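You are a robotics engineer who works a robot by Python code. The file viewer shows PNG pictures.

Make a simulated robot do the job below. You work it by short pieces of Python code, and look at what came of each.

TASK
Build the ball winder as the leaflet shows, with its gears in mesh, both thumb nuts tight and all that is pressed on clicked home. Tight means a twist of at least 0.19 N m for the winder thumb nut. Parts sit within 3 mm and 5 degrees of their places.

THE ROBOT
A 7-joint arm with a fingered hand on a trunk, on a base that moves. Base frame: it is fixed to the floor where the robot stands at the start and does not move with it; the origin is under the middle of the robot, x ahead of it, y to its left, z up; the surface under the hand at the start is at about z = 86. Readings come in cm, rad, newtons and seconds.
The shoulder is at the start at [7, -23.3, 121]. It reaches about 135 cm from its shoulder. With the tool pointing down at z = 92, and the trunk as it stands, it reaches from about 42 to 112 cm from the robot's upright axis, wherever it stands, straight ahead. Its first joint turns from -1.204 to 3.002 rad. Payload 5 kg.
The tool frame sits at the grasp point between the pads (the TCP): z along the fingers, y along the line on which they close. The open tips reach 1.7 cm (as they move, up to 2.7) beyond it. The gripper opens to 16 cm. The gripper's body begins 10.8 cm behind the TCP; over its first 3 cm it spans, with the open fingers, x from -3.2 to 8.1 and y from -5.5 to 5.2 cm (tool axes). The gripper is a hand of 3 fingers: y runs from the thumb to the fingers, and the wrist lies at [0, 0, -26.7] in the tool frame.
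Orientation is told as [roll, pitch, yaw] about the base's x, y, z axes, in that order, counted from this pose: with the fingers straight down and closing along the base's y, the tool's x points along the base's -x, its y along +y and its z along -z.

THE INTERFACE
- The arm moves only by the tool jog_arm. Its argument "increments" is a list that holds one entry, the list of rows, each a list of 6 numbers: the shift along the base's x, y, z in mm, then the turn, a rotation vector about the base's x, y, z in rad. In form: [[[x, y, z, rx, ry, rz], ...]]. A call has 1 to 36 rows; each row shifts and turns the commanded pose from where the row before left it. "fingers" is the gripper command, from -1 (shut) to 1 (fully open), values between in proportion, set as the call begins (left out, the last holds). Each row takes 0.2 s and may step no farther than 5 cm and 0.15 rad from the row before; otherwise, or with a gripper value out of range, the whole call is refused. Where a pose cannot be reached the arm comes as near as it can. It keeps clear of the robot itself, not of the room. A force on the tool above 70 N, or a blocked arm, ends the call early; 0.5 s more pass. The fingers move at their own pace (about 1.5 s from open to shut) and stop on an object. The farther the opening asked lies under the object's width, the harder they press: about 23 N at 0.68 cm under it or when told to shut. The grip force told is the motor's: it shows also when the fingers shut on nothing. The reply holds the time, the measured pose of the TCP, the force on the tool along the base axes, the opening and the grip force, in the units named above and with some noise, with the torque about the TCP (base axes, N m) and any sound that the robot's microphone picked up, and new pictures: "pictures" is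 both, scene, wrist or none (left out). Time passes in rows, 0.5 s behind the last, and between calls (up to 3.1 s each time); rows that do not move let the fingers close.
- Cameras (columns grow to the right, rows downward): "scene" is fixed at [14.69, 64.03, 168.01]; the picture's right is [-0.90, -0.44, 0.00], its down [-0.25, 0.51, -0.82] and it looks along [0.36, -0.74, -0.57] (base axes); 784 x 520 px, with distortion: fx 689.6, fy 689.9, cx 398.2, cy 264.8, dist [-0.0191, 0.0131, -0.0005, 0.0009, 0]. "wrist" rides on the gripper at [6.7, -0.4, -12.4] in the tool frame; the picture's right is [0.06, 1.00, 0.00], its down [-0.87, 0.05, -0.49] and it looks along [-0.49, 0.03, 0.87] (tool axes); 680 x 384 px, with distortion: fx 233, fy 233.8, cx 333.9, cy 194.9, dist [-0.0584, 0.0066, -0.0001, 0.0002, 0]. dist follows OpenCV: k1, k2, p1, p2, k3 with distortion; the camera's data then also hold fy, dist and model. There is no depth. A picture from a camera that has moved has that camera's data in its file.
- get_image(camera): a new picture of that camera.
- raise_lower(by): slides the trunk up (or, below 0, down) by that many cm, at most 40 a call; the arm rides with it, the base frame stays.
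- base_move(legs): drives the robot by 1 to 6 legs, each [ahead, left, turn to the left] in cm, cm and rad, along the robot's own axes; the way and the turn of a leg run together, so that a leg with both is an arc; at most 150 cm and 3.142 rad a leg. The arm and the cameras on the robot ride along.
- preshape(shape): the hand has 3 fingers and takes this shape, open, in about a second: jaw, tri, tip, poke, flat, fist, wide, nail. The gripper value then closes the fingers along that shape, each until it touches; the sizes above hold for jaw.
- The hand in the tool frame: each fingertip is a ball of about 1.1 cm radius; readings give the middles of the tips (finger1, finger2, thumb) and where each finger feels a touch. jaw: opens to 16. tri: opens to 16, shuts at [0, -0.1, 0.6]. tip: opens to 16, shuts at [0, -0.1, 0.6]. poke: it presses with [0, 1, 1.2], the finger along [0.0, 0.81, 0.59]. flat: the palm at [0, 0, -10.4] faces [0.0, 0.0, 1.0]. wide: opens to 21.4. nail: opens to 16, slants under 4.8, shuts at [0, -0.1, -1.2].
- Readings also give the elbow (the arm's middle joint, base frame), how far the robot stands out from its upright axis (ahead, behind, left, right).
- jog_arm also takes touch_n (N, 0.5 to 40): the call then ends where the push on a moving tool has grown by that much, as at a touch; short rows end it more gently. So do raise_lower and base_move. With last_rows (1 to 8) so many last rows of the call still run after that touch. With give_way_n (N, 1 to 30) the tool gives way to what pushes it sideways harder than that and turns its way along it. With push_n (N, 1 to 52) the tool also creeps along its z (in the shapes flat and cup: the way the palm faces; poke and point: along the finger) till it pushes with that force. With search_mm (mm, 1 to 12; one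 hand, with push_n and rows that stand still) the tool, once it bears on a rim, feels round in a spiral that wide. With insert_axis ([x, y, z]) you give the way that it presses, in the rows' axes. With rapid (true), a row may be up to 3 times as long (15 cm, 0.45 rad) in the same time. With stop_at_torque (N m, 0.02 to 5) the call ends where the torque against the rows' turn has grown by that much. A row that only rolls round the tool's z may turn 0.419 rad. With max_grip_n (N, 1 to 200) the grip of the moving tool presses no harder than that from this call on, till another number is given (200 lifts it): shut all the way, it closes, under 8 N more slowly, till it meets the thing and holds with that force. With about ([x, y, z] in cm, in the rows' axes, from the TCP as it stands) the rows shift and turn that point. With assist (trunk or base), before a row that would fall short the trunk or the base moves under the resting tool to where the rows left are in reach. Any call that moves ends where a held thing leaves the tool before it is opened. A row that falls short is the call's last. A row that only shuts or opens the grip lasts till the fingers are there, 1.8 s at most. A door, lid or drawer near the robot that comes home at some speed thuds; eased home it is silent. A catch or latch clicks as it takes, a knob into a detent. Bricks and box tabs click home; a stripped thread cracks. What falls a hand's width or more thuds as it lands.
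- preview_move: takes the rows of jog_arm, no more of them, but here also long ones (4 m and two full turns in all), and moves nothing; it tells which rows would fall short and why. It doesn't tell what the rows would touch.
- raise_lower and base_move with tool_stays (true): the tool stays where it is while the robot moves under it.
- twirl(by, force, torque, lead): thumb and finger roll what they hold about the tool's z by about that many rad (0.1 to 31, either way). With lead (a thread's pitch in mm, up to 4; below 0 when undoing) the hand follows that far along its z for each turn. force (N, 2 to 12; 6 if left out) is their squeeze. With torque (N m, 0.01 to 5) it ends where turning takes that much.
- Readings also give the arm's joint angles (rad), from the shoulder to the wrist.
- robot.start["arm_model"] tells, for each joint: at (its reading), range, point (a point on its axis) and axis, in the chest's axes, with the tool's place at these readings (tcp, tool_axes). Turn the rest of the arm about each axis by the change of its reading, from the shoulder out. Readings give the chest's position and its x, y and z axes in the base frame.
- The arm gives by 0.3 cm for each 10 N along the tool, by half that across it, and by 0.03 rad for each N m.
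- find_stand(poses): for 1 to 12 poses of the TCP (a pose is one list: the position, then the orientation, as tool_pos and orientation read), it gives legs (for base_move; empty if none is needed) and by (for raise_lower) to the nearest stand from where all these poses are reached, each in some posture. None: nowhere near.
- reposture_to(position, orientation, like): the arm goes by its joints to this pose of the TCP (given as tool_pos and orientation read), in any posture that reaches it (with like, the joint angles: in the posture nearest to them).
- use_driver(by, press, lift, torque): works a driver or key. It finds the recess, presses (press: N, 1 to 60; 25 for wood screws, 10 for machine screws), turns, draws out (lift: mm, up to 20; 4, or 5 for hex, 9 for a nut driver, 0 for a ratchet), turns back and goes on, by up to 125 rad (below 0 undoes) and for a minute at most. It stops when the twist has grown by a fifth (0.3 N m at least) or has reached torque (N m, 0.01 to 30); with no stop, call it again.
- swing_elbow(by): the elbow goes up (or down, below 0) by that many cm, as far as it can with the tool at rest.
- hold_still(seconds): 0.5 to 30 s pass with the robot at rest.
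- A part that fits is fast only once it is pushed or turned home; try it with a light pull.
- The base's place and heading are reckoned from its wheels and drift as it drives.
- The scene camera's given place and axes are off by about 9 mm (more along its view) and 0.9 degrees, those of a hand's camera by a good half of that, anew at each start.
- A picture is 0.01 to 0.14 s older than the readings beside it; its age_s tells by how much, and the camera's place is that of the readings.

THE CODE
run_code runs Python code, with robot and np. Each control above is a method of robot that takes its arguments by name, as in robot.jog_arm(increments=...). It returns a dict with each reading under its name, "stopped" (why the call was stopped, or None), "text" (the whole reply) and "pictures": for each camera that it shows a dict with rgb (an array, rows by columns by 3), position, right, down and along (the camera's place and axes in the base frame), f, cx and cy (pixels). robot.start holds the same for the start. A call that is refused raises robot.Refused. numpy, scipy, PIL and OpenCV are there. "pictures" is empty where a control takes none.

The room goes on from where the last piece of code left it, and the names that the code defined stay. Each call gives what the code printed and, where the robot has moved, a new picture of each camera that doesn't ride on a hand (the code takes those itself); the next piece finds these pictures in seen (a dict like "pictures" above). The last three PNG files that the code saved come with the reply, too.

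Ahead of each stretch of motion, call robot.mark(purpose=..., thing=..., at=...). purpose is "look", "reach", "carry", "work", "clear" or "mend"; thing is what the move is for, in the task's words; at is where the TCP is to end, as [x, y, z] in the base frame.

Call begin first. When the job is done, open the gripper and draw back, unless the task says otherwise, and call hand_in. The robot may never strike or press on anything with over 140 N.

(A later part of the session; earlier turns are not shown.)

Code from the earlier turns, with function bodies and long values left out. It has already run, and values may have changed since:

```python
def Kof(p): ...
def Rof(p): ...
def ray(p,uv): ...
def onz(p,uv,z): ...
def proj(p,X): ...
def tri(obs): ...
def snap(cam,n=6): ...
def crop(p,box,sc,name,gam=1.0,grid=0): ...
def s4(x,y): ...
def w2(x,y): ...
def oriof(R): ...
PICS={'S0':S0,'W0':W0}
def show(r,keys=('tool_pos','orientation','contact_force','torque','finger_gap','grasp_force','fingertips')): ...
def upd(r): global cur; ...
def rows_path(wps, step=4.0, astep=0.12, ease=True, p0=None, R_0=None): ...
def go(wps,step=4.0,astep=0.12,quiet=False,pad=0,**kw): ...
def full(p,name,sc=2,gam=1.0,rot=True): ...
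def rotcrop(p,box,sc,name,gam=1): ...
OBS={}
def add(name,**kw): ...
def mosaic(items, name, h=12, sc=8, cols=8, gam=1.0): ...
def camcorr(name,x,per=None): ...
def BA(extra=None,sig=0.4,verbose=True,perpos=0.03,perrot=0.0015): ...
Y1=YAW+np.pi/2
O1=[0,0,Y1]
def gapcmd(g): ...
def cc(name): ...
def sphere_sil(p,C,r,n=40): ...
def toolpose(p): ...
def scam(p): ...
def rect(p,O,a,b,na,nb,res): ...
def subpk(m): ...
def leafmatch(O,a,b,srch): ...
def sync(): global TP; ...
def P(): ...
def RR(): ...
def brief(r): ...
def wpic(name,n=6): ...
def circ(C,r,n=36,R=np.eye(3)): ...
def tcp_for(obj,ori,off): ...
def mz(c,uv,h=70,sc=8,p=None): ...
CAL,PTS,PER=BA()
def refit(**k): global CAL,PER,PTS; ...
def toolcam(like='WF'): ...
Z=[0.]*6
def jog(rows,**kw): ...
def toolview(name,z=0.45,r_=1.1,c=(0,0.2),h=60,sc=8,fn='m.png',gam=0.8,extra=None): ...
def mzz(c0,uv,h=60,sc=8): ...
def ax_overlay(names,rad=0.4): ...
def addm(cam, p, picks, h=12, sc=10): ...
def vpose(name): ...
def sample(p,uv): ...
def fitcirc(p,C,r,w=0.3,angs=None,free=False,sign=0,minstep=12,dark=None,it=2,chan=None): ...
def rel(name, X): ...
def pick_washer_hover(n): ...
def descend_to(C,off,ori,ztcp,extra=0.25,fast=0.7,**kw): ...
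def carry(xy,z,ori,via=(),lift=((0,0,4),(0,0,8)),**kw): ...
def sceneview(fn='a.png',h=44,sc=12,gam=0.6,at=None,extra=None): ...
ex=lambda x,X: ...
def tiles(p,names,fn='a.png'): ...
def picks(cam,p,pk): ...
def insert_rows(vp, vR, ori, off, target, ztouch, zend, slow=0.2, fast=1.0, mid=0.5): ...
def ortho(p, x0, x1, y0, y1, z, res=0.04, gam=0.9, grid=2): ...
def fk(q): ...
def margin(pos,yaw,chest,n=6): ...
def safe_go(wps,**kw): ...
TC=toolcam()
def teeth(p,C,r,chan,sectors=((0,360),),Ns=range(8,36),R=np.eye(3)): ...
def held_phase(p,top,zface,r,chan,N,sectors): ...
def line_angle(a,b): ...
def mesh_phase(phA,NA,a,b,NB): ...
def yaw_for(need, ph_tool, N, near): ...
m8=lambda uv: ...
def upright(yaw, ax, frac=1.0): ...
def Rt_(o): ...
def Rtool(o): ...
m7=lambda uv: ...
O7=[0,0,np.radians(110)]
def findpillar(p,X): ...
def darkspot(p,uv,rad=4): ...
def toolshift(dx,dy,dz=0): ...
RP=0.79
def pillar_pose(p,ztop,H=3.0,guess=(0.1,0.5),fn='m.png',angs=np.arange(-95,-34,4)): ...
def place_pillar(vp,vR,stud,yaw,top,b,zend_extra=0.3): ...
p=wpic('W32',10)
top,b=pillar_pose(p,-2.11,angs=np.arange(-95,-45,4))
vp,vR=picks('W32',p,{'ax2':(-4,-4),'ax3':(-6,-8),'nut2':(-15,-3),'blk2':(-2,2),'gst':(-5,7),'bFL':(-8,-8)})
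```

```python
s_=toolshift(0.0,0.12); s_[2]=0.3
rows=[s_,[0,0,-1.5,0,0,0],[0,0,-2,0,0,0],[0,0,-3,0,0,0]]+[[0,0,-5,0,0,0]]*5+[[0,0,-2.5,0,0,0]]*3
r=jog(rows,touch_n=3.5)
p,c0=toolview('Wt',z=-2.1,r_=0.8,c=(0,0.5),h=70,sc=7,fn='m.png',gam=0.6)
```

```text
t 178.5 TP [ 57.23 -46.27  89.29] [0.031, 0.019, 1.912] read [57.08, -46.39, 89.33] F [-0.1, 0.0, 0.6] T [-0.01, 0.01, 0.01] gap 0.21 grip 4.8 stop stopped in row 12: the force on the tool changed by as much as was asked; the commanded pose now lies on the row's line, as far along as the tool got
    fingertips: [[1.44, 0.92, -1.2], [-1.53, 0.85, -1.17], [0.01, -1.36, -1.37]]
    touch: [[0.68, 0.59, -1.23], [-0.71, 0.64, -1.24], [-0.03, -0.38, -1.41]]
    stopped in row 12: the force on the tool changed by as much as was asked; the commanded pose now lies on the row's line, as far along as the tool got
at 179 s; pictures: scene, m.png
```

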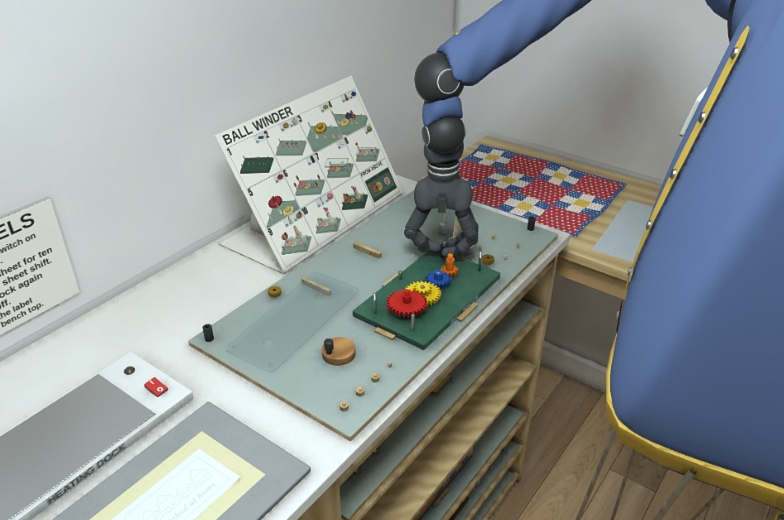

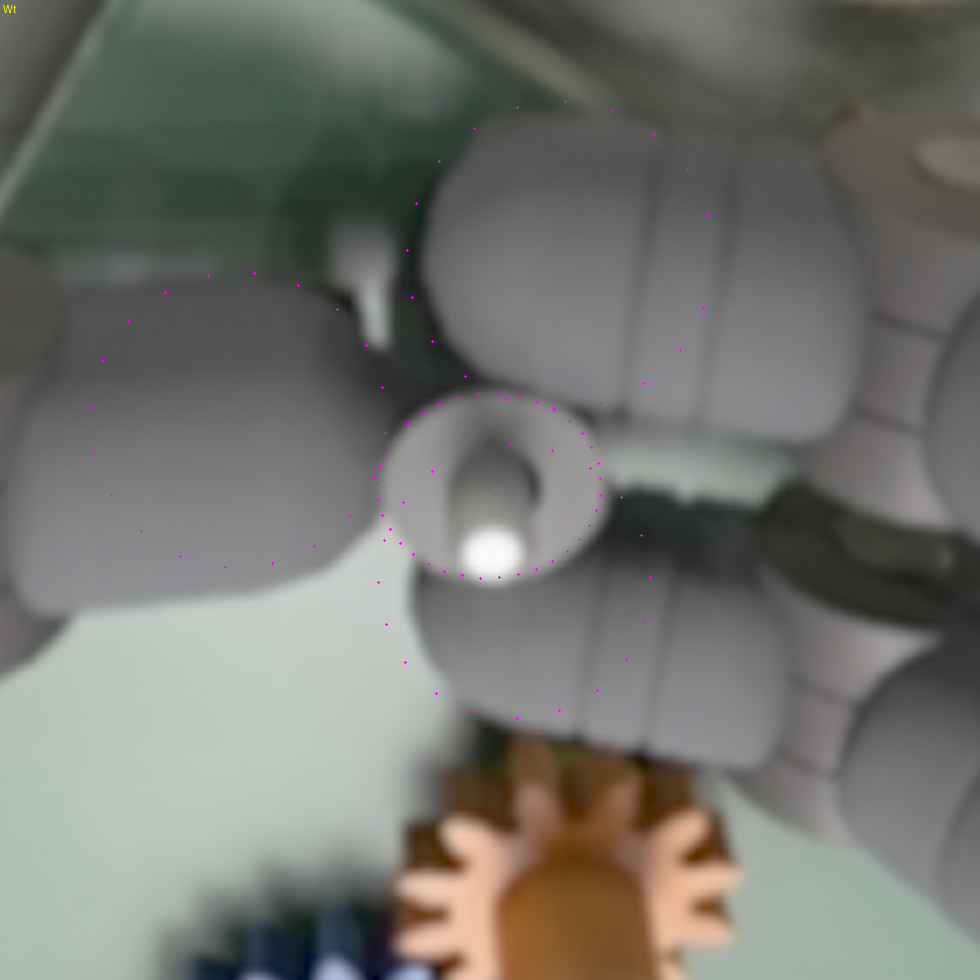

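```python
def hover_pillar(xy,ori,via):
    g=tcp_for([xy[0],xy[1],88.15],ori,[0,0.33,0])
    robot.mark(purpose='reach',thing='black pillar',at=[float(x) for x in g])
    safe_go(via(P(),g)+[(g+[0,0,4.2],ori)])
    p=wpic('Wh',8); uv=darkspot(p,proj(p,[xy[0],xy[1],90.0])[0],rad=9); C=onz(p,uv,90.0); print(C)
    mosaic([(p,uv,'blk',np.vstack([proj(p,circ(C,RP)),[uv],proj(p,circ([*C[:2],87.17],RP))]))],'m.png',h=90,sc=5,gam=0.6); return C
robot.mark(purpose='clear',thing='black pillar',at=[57.2,-46.3,97])
r=jog([[0,0,0.5,0,0,0],Z],fingers=gapcmd(2.3),max_grip_n=200)
C=hover_pillar([44.57,-66.7],O1,lambda p0,g:[(p0+[0,0,7],O7),(p0+[-3,-2,9.5],O7),([47,-58,99],O1),(g+[0,1,8],O1)])
```

```text
t 179.7 TP [ 57.3  -46.22  89.46] [0.03, 0.018, 1.913] read [57.0, -46.32, 89.45] F [-0.5, -0.1, 0.1] T [0.0, 0.02, 0.0] gap 2.26 grip 0.1 stop None
    fingertips: [[1.47, 2.21, -1.22], [-1.45, 2.28, -1.2], [-0.02, -2.43, -1.32]]
t 183.3 TP [ 44.78 -66.51  92.2 ] [0.002, 0.004, 1.399] read [44.85, -66.71, 92.26] F [-0.4, 0.6, -0.8] T [-0.01, -0.03, 0.0] gap 2.3 grip 0.2 stop None
    fingertips: [[1.47, 2.21, -1.22], [-1.45, 2.22, -1.17], [-0.02, -2.43, -1.32]]
[ 44.37 -66.93  90.  ]
at 183 s; pictures: scene, m.png
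```

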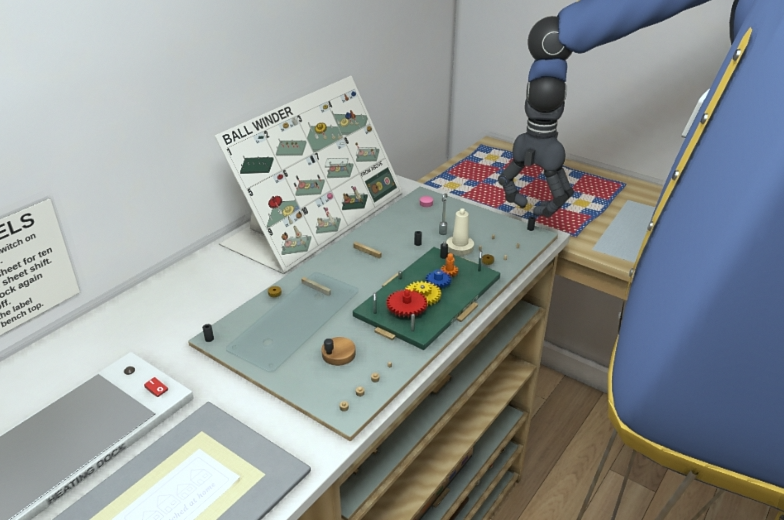

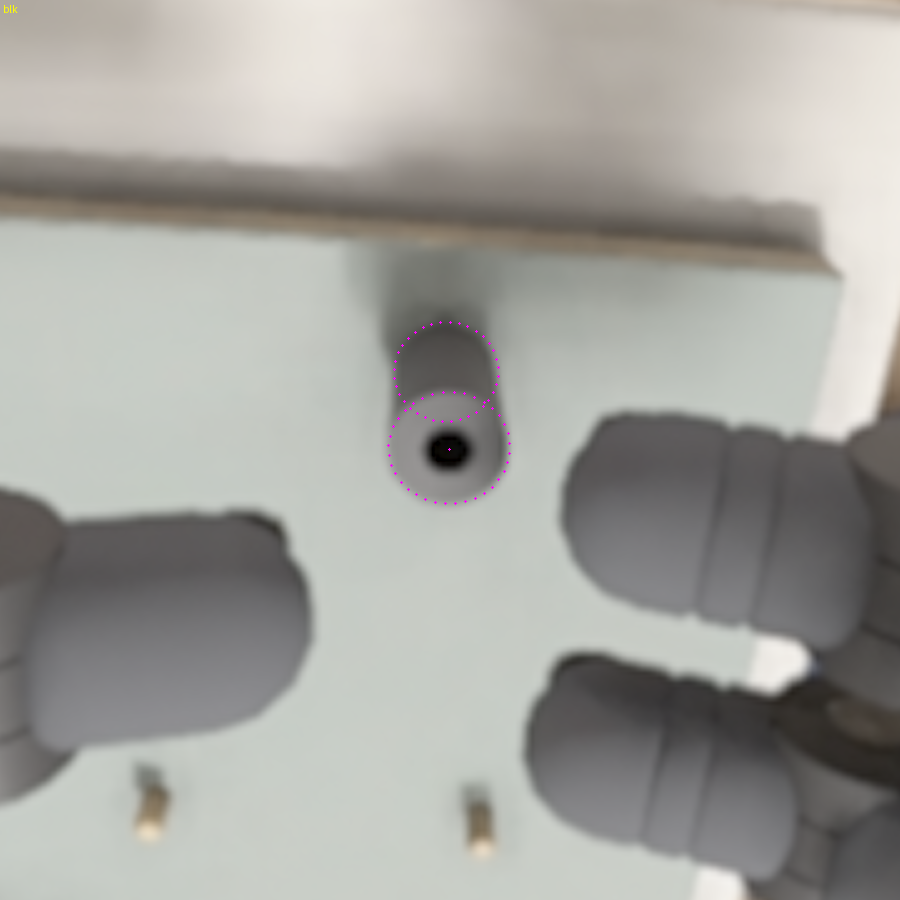

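```python
HP=2.82
def grab_pillar(C,ori,zg=88.15):
    r=descend_to(C,(0,0.33),ori,zg,extra=0.0,fast=1.0,touch_n=2.5); assert r['stopped'] is None
    p=wpic('Wref',6); q=dict(TC); q['rgb']=p['rgb']; z=(p['tp'][2]+r['tool_pos'][2])/2; ztop=-(90.0-z)
    t=onz(q,darkspot(q,proj(q,[0,0.33,ztop])[0],rad=7),ztop); print('top',t); assert abs(t[0])<0.45 and abs(t[1]-0.33)<0.45
    r=jog([toolshift(t[0],t[1]-0.33),Z,Z,Z,Z],fingers=-1,max_grip_n=5.5); assert r['grasp_force']>3
    r=jog([[0,0,4,0,0,0],[0,0,8,0,0,0],[0,0,8,0,0,0]]); assert r['stopped'] is None
    top,b=pillar_pose(wpic('Wt2',8),ztop,H=HP,guess=(0,0.45),fn='b.png'); return ztop,top,b
def pillar_axis(top,b):
    tl=np.array([np.clip(b[0]-top[0],-0.1,0.1)*0.7,b[1]-0.01-top[1],HP]); ax=tl/np.linalg.norm(tl)
    return ax,np.array([-0.01+tl[0]*(b[2]+1.2)/HP,b[1]-0.01,b[2]])
def carry_pillar(stud,yaw,top,b,via,name,marks):
    ax,ent=pillar_axis(top,b); RO=upright(yaw,ax,0.9); tgt=np.array([*PTS[stud][:2],88.6])-RO@ent
    robot.mark(purpose='carry',thing='black pillar',at=[float(x) for x in tgt])
    hov=np.array([tgt[0],tgt[1],PTS[stud][2]+ent[2]+3.2])
    safe_go(via(P(),hov,RO)+[(hov,RO)],step=3.5)
    p=wpic(name,10); top,b=pillar_pose(p,top[2],H=HP,guess=top[:2]); tiles(p,marks); return p,RO,top,b
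ztop,top,b=grab_pillar(C,O1)
p,RO,top,b=carry_pillar('sFR',Y1,top,b,lambda p0,h,R:[(p0+[0,0.5,5],O1),([45,-58,99],R),([47.5,-48,98.5],R)],'W33',['sFR','sBR','sBL','sFL','ax2','ax3','gst','bBR','bFR','nut2','bFL','blk2'])
```

```text
t 185.8 TP [ 44.76 -67.    88.3 ] [-0.003, -0.002, 1.4] read [44.63, -67.22, 88.11] F [-0.3, 0.0, 0.6] T [-0.01, 0.0, 0.01] gap 2.3 grip 0.0 stop None
    fingertips: [[1.47, 2.21, -1.22], [-1.45, 2.22, -1.17], [-0.02, -2.43, -1.32]]
top [-0.19  0.32 -1.79]
t 187.9 TP [ 44.83 -67.03  88.19] [-0.005, -0.002, 1.401] read [44.61, -67.08, 88.01] F [0.2, -0.1, 1.0] T [-0.03, -0.01, -0.01] gap 0.12 grip 4.5 stop None
    mean force: [-0.02, 0.15, 0.12]
    fingertips: [[1.57, 1.09, -1.16], [-1.54, 0.87, -1.16], [-0.06, -1.26, -1.27]]
    touch: [[0.82, 0.68, -1.15], [-0.62, 0.72, -1.21], [0.2, -0.42, -1.3]]
t 189.0 TP [ 44.88 -66.98  90.24] [-0.005, -0.002, 1.4] read [44.65, -67.04, 90.26] F [0.8, 0.6, 0.3] T [0.02, -0.01, 0.04] gap 0.03 grip 3.4 stop None
    fingertips: [[1.44, 1.12, -1.16], [-1.54, 0.87, -1.16], [-0.01, -1.36, -1.27]]
    touch: [[0.82, 0.6, -1.21], [-0.57, 0.68, -1.21], [0.13, -0.5, -1.27]]
top [-0.07  0.57 -1.79] bot [-0.14  0.49  1.03] 16 0.002
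t 191.4 TP [ 48.86 -44.85  97.55] [0.032, 0.013, 1.391] read [48.72, -45.05, 97.55] F [0.1, 0.2, -0.2] T [-0.01, -0.04, -0.01] gap 0.12 grip 3.9 stop None
    fingertips: [[1.57, 1.1, -1.22], [-1.54, 0.87, -1.16], [0.09, -1.29, -1.39]]
    touch: [[0.81, 0.65, -1.21], [-0.71, 0.75, -1.21], [0.25, -0.4, -1.27]]
top [-0.13  0.58 -1.79] bot [-0.12  0.48  1.03] 16 0.005
['sFR', 'sBR', 'sBL', 'sFL', 'ax2', 'ax3', 'gst', 'bBR', 'bFR', 'nut2', 'bFL', 'blk2']
at 191 s; pictures: scene, b.png, m.png, a.png
```

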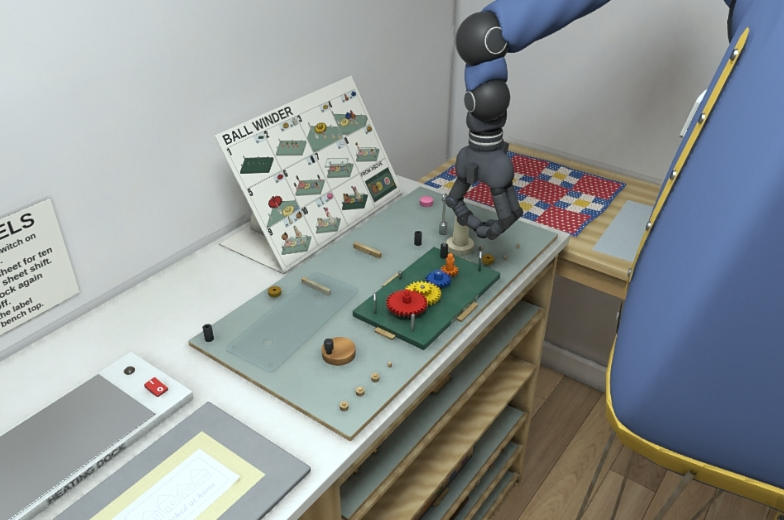

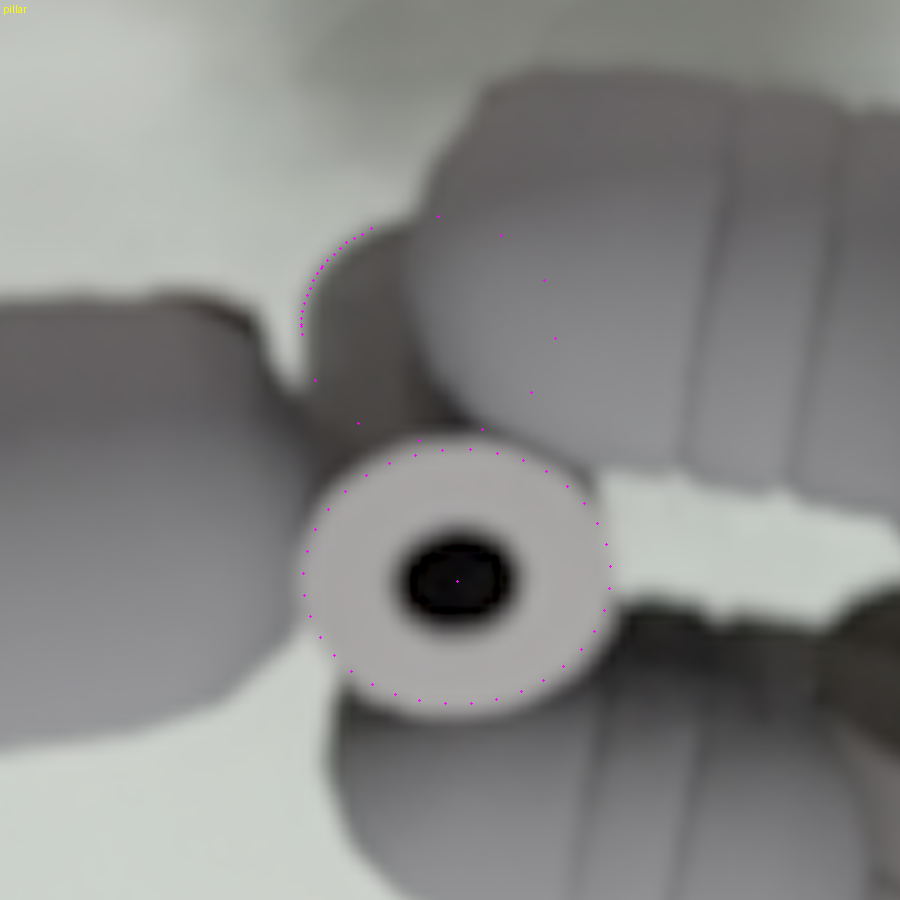

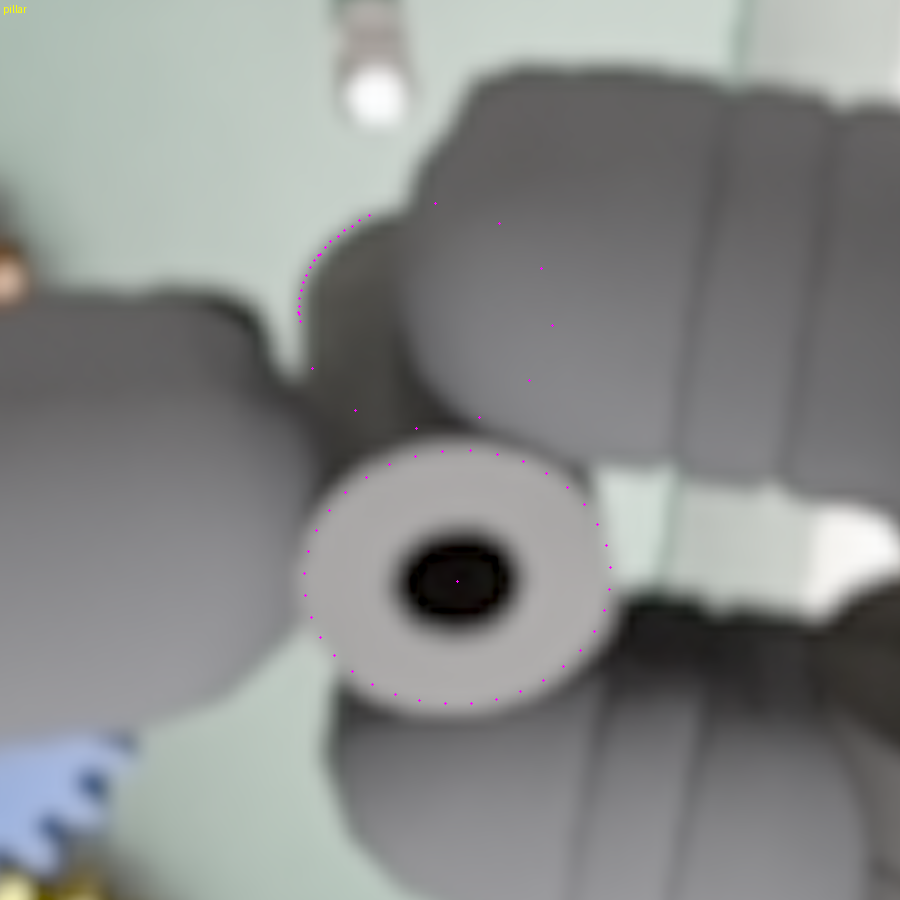

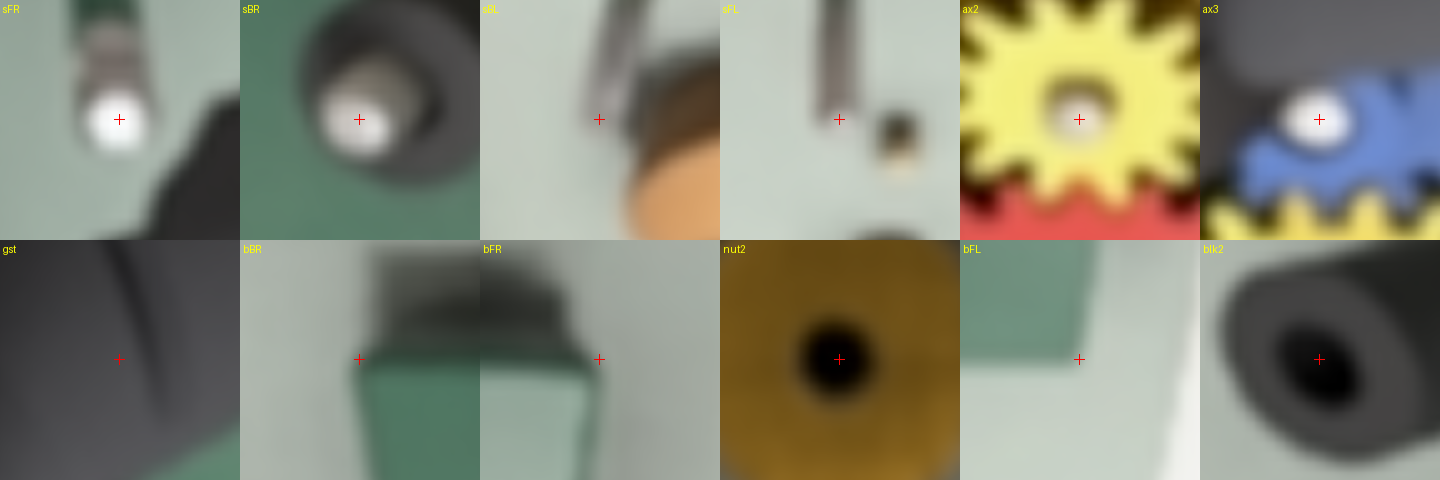

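```python
vp,vR=picks('W33',p,{'sFR':(-2,3),'sBR':(-3,4),'ax2':(0,-1),'ax3':(-2,0),'nut2':(-3,1),'blk2':(0,8),'bFL':(1,4),'sFL':(-2,0)})
top,b=pillar_pose(p,-2.03,H=HP,guess=(0,0.55))
def lower_pillar(name,stud,ent,slow=0.2):
    vp,vR=vpose(name); X=onz(cc(name),OBS[stud][name],PTS[stud][2]) if name in OBS[stud] else PTS[stud]; X=(X+PTS[stud])/2
    r=jog(insert_rows(vp,vR,vR,ent,X,PTS[stud][2]+ent[2],88.58+ent[2]-0.35,mid=0.5),touch_n=3.5)
    toolview('Wt',z=ent[2]-HP,r_=0.8,c=(0,0.5),h=70,sc=7,fn='m.png',gam=0.6); return r
r=lower_pillar('W33','sFR',np.array([0.03,b[1]-0.01,b[2]]))
```

```text
W33 res {'sFR': [-0.1, -0.1], 'sBR': [0.1, -0.0], 'ax2': [-0.0, 0.2], 'ax3': [0.1, 0.1], 'nut2': [-0.0, 0.2], 'blk2': [-0.0, -0.3], 'bFL': [-0.1, -0.3], 'sFL': [0.2, 0.1]}
top [ 0.04  0.56 -2.03] bot [0.   0.48 0.79] 16 0.005
shift [ 0.17 -0.03 -3.46]
t 196.1 TP [ 49.04 -44.94  89.18] [0.032, 0.01, 1.389] read [49.01, -44.94, 89.32] F [-0.6, -0.7, 0.1] T [0.01, 0.0, 0.01] gap 0.03 grip 4.7 stop stopped in row 18: the force on the tool changed by as much as was asked; the commanded pose now lies on the row's line, as far along as the tool got
    fingertips: [[1.57, 1.1, -1.22], [-1.54, 0.87, -1.16], [0.09, -1.29, -1.39]]
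    touch: [[0.84, 0.7, -1.25], [-0.68, 0.61, -1.11], [0.09, -0.42, -1.32]]
    stopped in row 18: the force on the tool changed by as much as was asked; the commanded pose now lies on the row's line, as far along as the tool got
at 196 s; pictures: scene, m.png
```

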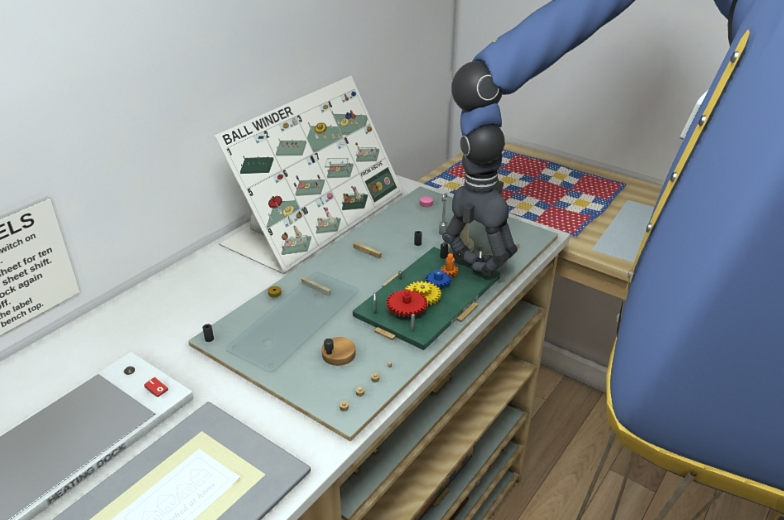

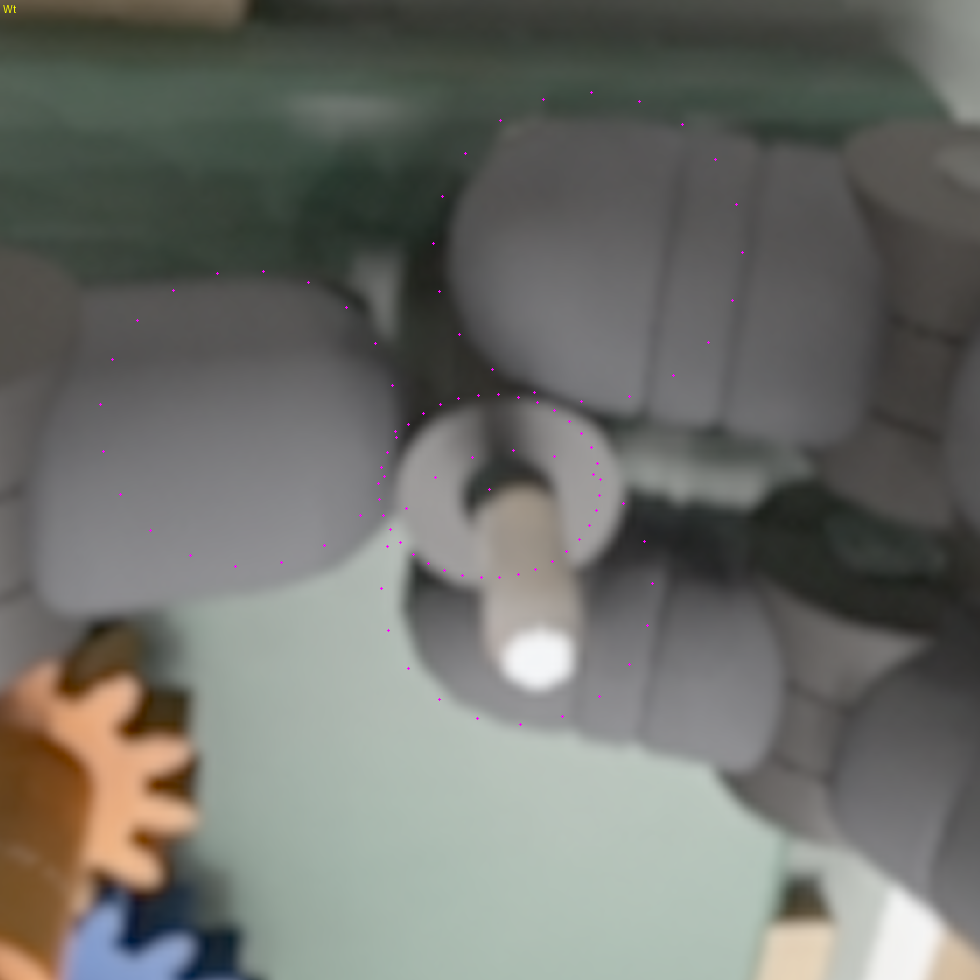

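```python
robot.mark(purpose='clear',thing='black pillar',at=[49,-44.9,97])
r=jog([[0,0,0.5,0,0,0],Z],fingers=gapcmd(2.3),max_grip_n=200)
O8=[0,0,np.radians(7.5)]
C=hover_pillar(PTS['blk2'][:2],O8,lambda p0,g:[(p0+[0,0,6.5],O1),(p0+[3,0,10],[0,0,1.2]),([62,-48.5,99.5],[0,0,0.2]),(g+[0,0,9.5],O8)])
full(cc('Wh'),'w.png')
```

```text
t 197.3 TP [ 49.17 -44.97  89.48] [0.033, 0.012, 1.39] read [49.06, -44.95, 89.37] F [-1.2, 0.5, 1.4] T [-0.01, 0.0, -0.01] gap 2.31 grip 0.0 stop None
    fingertips: [[1.56, 2.3, -1.21], [-1.48, 2.32, -1.18], [-0.02, -2.33, -1.29]]
t 201.0 TP [ 64.13 -50.62  92.12] [-0.002, 0.006, 0.133] read [64.01, -50.66, 92.05] F [-0.4, 1.0, 0.2] T [-0.03, 0.0, 0.01] gap 2.3 grip 0.0 stop None
    fingertips: [[1.56, 2.3, -1.21], [-1.48, 2.32, -1.18], [-0.02, -2.33, -1.29]]
[ 64.4  -50.31  90.  ]
at 201 s; pictures: scene, m.png, w.png
```

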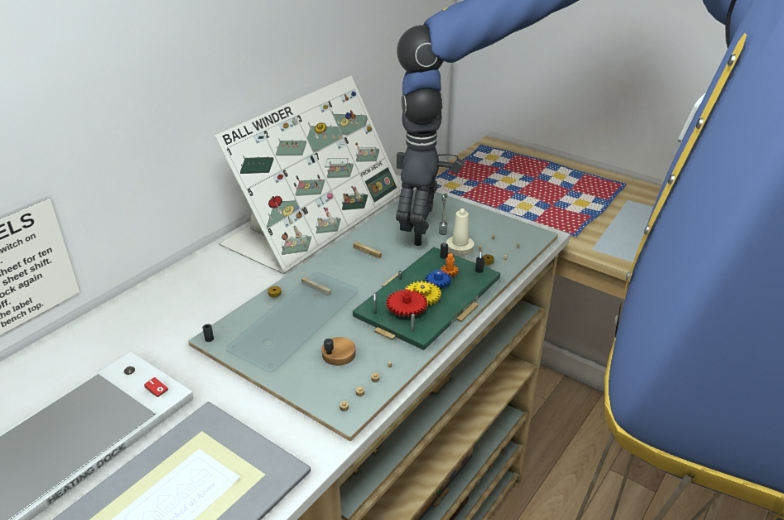

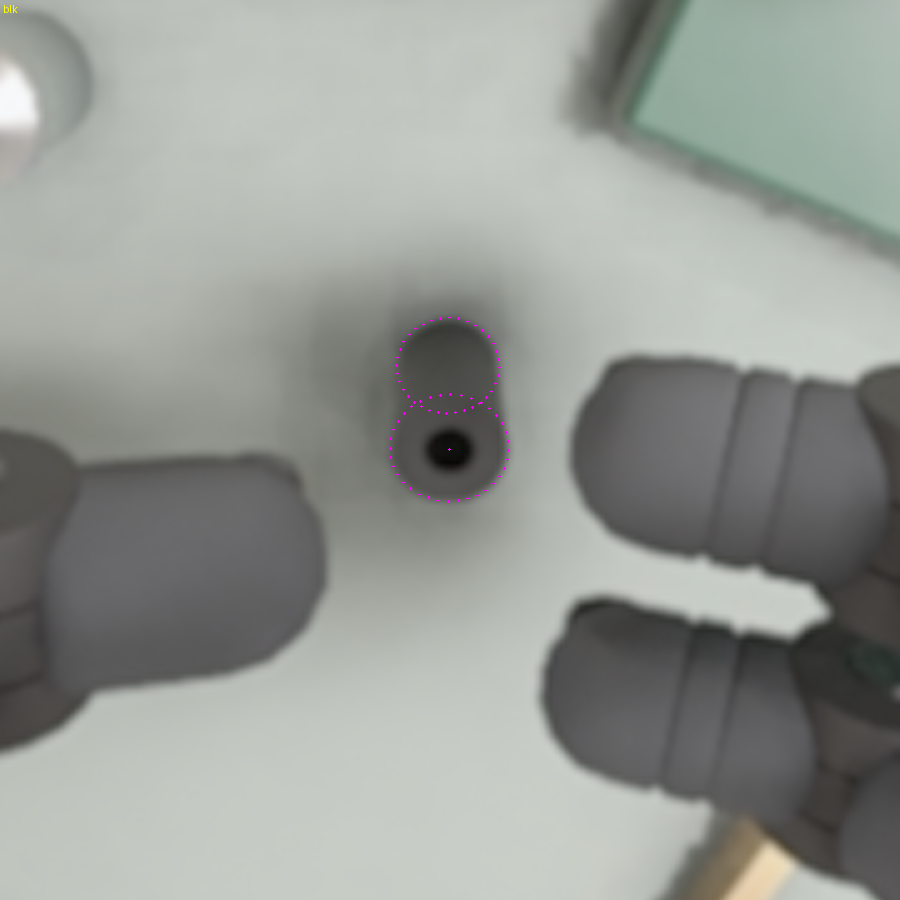

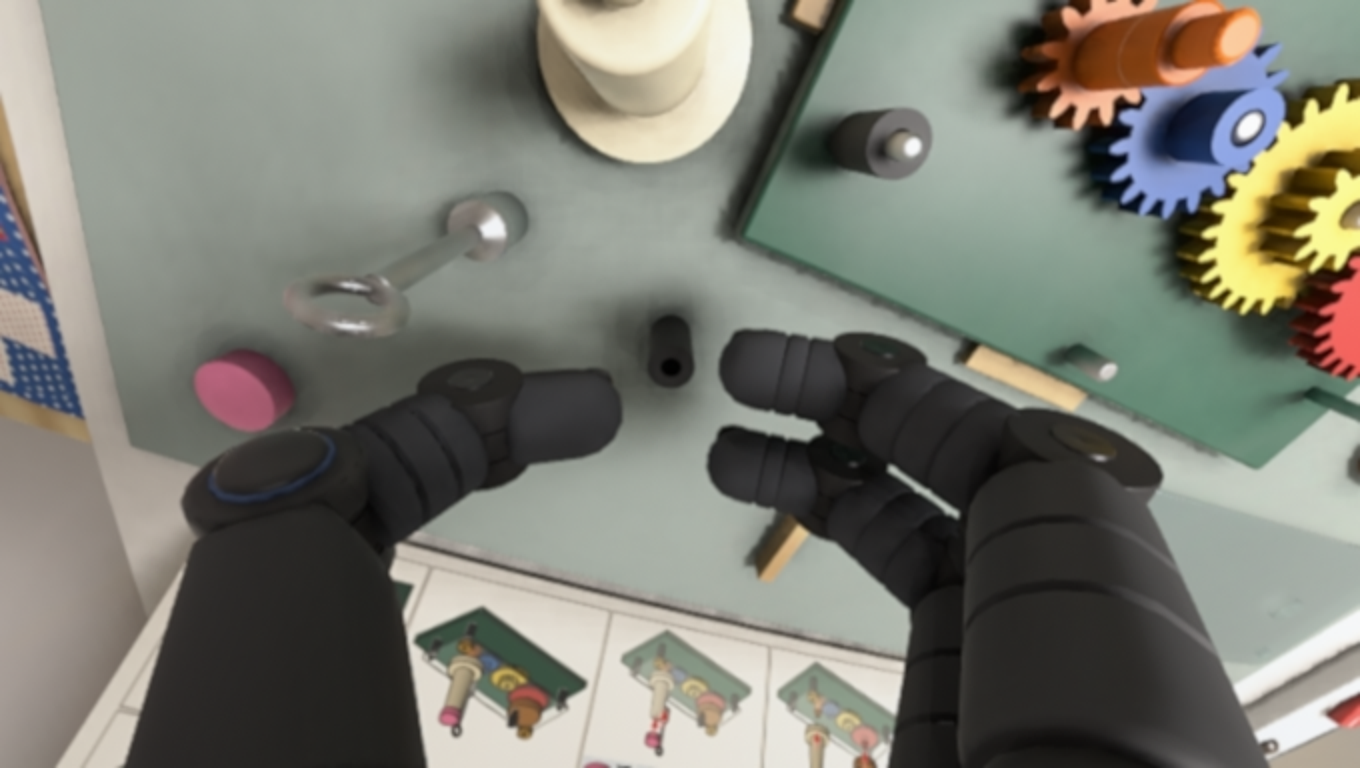

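```python
PICS['W34']=PICS['Wh']
def grab_pillar(C,ori,zg=88.2,ztw=90.15):
    r=descend_to(C,(0,0.33),ori,zg,extra=0.0,fast=1.0,touch_n=2.5); assert r['stopped'] is None
    p=wpic('Wref',6); q=dict(TC); q['rgb']=p['rgb']; z=(p['tp'][2]+r['tool_pos'][2])/2; ztop=-(ztw-z)
    t=onz(q,darkspot(q,proj(q,[0,0.33,ztop])[0],rad=7),ztop); print('top',t); assert abs(t[0])<0.45 and abs(t[1]-0.33)<0.45
    r=jog([toolshift(t[0],t[1]-0.33),Z,Z,Z,Z],fingers=-1,max_grip_n=5.5); assert r['grasp_force']>2.5
    r=jog([[0,0,4,0,0,0],[0,0,8,0,0,0],[0,0,8,0,0,0]]); assert r['stopped'] is None
    top,b=pillar_pose(wpic('Wt2',8),ztop,H=HP,guess=(0,0.45),fn='b.png'); return ztop,top,b
ztop,top,b=grab_pillar(C,O8,zg=88.25)
p,RO,top,b=carry_pillar('sBL',np.radians(4),top,b,lambda p0,h,R:[(p0+[0.2,1,4],O8),(p0+[0,7,7.3],O8)],'W35',['sBL','sFL','sFR','sBR','ax2','ax3','gst','bBL','bFL','knob','nut1','cH2'])
```

```text
t 203.1 TP [ 64.48 -51.01  88.51] [-0.0, -0.001, 0.135] read [64.32, -50.86, 88.34] F [1.2, 0.1, -0.8] T [0.0, 0.02, 0.0] gap 2.3 grip 0.2 stop None
    fingertips: [[1.56, 2.3, -1.21], [-1.48, 2.32, -1.18], [-0.02, -2.33, -1.29]]
top [ 0.06  0.49 -1.72]
t 204.6 TP [ 64.44 -50.61  88.54] [0.002, -0.002, 0.133] read [64.29, -50.86, 88.41] F [-0.7, 0.4, -0.4] T [-0.02, 0.0, -0.01] gap 0.05 grip 5.2 stop None
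    mean force: [0.06, -0.18, 0.17]
    fingertips: [[1.5, 0.77, -1.24], [-1.47, 1.08, -1.08], [-0.02, -1.51, -1.21]]
    touch: [[0.63, 0.6, -1.13], [-0.68, 0.65, -1.16], [-0.17, -0.54, -1.22]]
t 205.6 TP [ 64.38 -50.65  90.46] [0.002, -0.003, 0.135] read [64.22, -50.69, 90.38] F [0.2, 0.0, 0.4] T [-0.01, 0.01, 0.01] gap 0.14 grip 5.7 stop None
    fingertips: [[1.5, 0.77, -1.24], [-1.49, 1.15, -1.1], [-0.08, -1.23, -1.44]]
    touch: [[0.69, 0.55, -1.21], [-0.81, 0.75, -1.21], [-0.15, -0.31, -1.31]]
top [-0.06  0.62 -1.72] bot [-0.04  0.42  1.1 ] 16 0.007
t 208.1 TP [ 61.07 -24.    97.67] [0.067, -0.002, 0.067] read [61.02, -24.14, 97.71] F [0.8, 0.1, 0.7] T [0.04, 0.01, -0.01] gap 0.13 grip 5.4 stop None
    fingertips: [[1.5, 0.77, -1.24], [-1.49, 1.15, -1.1], [-0.08, -1.23, -1.44]]
    touch: [[0.71, 0.63, -1.21], [-0.77, 0.67, -1.14], [-0.19, -0.31, -1.24]]
top [-0.08  0.64 -1.72] bot [-0.06  0.41  1.1 ] 16 0.008
['sBL', 'sFL', 'ax2', 'ax3', 'gst', 'bBL', 'knob', 'nut1', 'cH2']
at 208 s; pictures: scene, b.png, m.png, a.png
```

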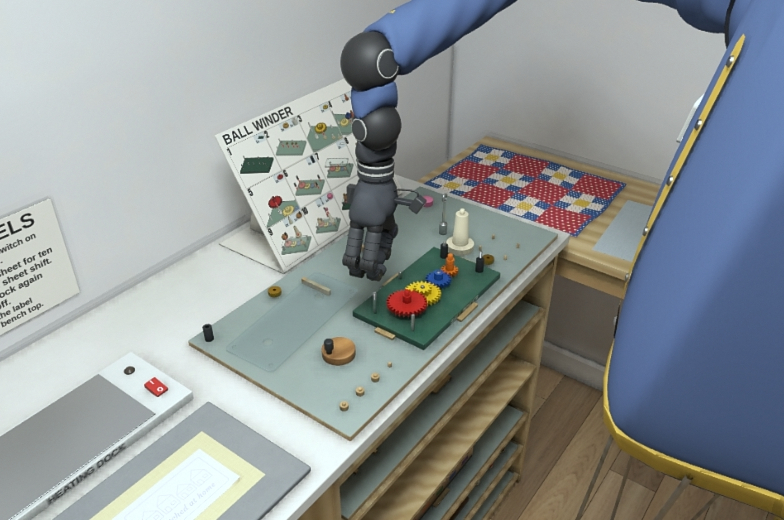

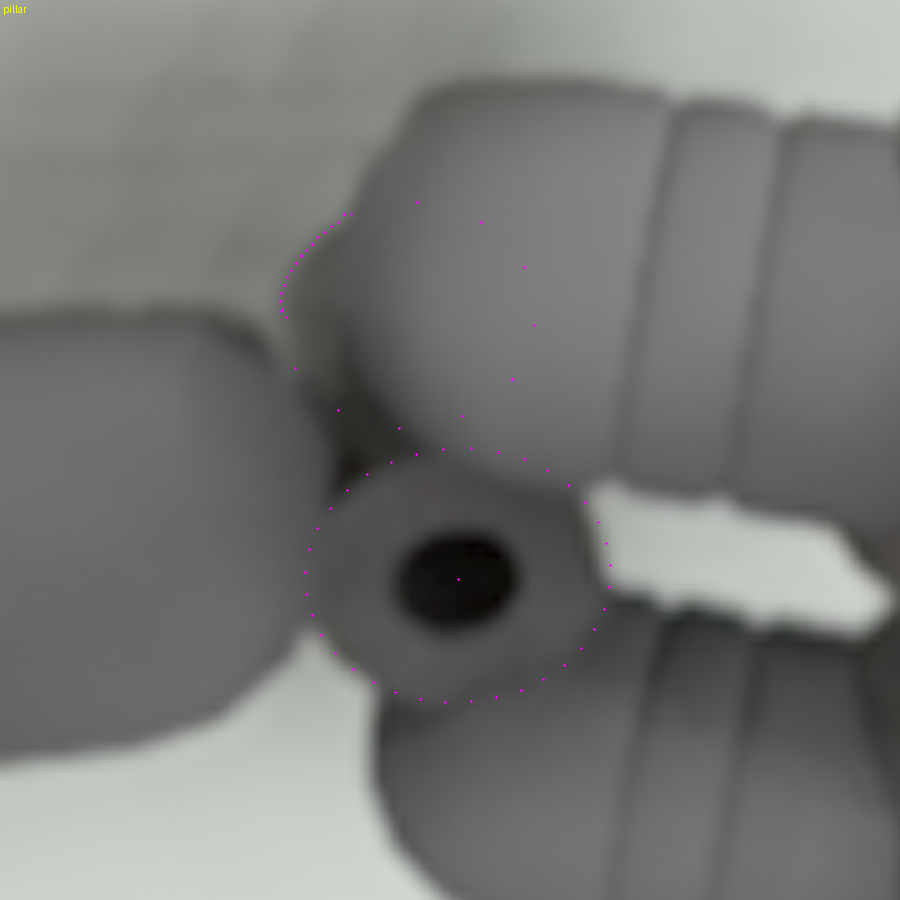

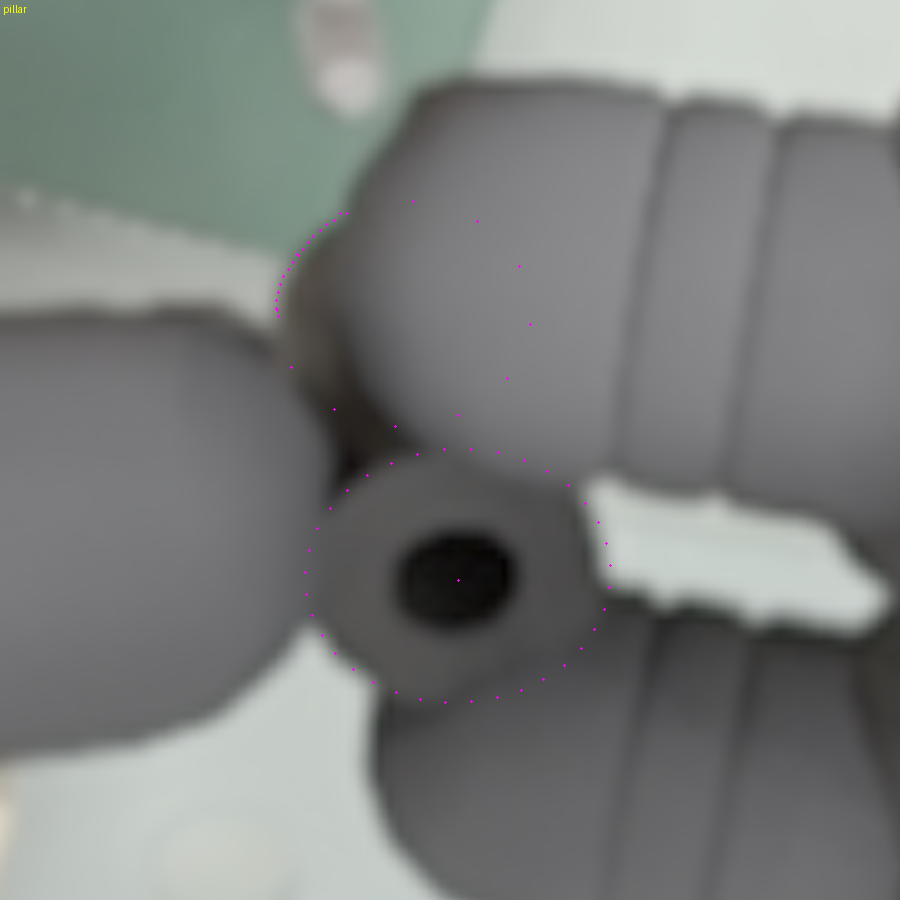

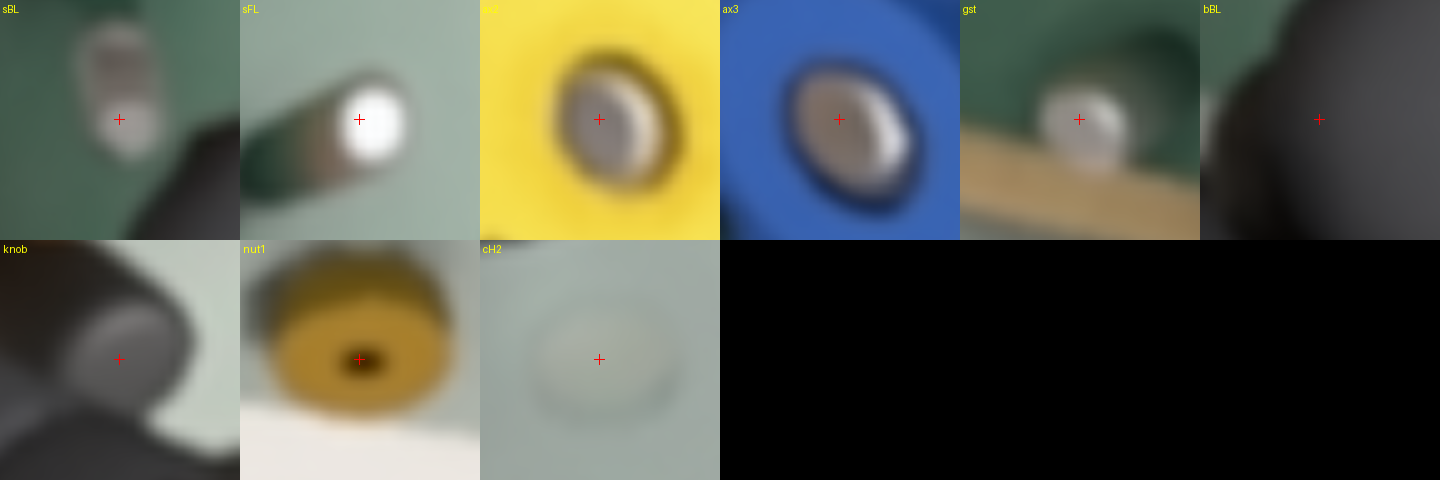

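```python
import inspect
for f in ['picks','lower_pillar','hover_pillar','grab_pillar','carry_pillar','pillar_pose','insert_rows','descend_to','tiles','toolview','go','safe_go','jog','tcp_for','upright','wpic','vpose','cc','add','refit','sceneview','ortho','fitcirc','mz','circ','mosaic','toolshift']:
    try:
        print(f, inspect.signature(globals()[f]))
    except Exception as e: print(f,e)
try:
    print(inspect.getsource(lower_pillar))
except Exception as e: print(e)
print(list(OBS.keys()))
print(list(PICS.keys()))
print(P(),oriof(RR()))
```

```text
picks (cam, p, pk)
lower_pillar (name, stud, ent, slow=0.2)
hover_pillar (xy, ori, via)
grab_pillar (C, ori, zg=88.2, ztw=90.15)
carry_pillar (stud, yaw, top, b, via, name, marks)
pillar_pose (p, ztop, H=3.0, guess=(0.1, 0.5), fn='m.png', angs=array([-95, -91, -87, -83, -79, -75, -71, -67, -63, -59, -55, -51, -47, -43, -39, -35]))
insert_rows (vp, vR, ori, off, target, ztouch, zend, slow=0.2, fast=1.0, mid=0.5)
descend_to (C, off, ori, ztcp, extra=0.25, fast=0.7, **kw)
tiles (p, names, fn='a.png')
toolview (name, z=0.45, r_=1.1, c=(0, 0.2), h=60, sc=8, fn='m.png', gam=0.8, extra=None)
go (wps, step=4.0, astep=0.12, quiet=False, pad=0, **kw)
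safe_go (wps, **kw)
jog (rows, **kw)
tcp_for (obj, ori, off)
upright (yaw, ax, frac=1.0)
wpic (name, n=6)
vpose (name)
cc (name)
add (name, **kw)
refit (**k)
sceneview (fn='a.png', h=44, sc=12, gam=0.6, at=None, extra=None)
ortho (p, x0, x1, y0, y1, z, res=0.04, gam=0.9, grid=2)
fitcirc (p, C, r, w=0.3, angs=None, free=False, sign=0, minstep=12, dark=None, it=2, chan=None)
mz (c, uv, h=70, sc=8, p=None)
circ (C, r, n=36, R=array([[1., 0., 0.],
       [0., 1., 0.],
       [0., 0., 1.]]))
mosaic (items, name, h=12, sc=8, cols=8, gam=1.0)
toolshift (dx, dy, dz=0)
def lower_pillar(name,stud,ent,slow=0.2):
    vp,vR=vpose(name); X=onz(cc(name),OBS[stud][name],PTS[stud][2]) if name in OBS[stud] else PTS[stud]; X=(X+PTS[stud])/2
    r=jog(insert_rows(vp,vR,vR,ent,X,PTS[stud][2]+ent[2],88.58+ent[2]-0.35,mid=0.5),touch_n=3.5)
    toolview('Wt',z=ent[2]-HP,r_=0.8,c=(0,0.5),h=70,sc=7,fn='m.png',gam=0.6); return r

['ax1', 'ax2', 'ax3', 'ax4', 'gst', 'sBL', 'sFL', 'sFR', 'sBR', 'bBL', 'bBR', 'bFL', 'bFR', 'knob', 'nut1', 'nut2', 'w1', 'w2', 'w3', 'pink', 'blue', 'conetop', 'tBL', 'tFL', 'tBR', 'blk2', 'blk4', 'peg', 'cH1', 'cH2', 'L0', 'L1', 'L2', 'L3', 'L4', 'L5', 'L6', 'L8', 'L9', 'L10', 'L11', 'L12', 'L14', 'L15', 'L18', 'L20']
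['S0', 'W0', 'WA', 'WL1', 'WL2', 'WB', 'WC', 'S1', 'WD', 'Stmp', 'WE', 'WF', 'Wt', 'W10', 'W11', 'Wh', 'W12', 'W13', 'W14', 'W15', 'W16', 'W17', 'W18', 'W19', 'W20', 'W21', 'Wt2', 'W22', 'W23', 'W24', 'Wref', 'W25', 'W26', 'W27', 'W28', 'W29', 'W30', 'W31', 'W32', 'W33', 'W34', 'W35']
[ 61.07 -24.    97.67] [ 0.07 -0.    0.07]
at 208 s; pictures: none, as the robot has not moved
```

```python
p=cc('W35')
tiles(p,['sBL','sFL','ax2','ax3','gst','nut1','knob'])
from PIL import Image
Image.fromarray(PICS['W35']['rgb']).resize((1360,768),Image.BICUBIC).save('b.png')
```

```text
['sBL', 'sFL', 'ax2', 'ax3', 'gst', 'nut1', 'knob']
Traceback (most recent call last):
  File "code89", line 4, in <module>
    Image.fromarray(PICS['W35']['rgb']).resize((1360,768),Image.BICUBIC).save('b.png')
    ~~~~~~~~~~~~~~~^^^^^^^^^^^^^^^^^^^^
TypeError: Cannot handle this data type: (1, 1, 3), <f8
at 208 s; pictures: a.png
```

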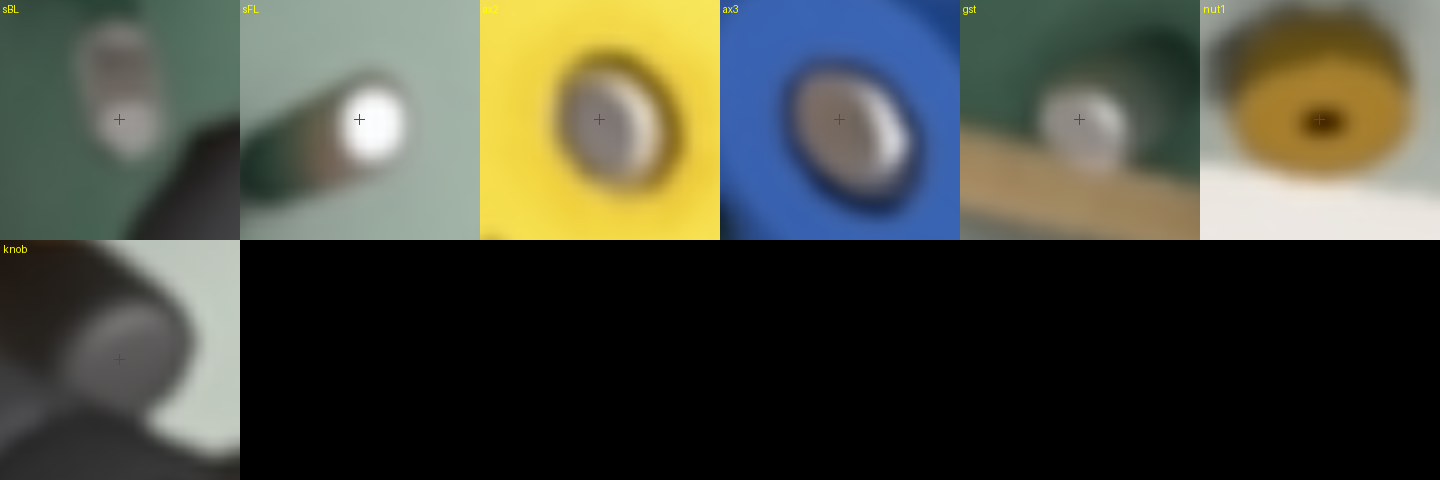

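```python
OBS.pop('blk2',None)
vp,vR=picks('W35',p,{'sBL':(11,10),'sFL':(13,5),'ax2':(0,8),'ax3':(-3,5),'gst':(4,12),'nut1':(3,3),'knob':(3,0)})
print(vp,oriof(vR),PTS['sBL'],onz(cc('W35'),OBS['sBL']['W35'],PTS['sBL'][2]))
```

```text
W35 res {'sBL': [-0.2, -0.2], 'sFL': [-0.2, 0.1], 'ax2': [0.2, -0.1], 'ax3': [0.0, 0.1], 'gst': [-0.1, -0.3], 'nut1': [0.2, 0.1], 'knob': [0.1, 0.2]}
[ 61.05 -24.06  97.61] [ 0.07 -0.    0.07] [ 60.91 -23.72  93.27] [ 60.92 -23.71  93.27]
at 208 s; pictures: none, as the robot has not moved
```

```python
r=lower_pillar('W35','sBL',np.array([-0.06,0.40,1.10]))
```

```text
shift [-0.17 -0.13 -3.27]
t 211.5 TP [ 60.89 -24.24  92.84] [0.07, 0.001, 0.066] read [60.76, -24.36, 92.72] F [0.3, -0.3, -0.3] T [-0.01, 0.03, 0.01] gap 0.06 grip 5.1 stop stopped in row 12: the force on the tool changed by as much as was asked; the commanded pose now lies on the row's line, as far along as the tool got
    fingertips: [[1.5, 0.77, -1.24], [-1.49, 1.15, -1.1], [-0.01, -1.13, -1.36]]
    touch: [[0.66, 0.59, -1.22], [-0.84, 0.68, -1.25], [-0.16, -0.22, -1.29]]
    stopped in row 12: the force on the tool changed by as much as was asked; the commanded pose now lies on the row's line, as far along as the tool got
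at 211 s; pictures: scene, m.png
```

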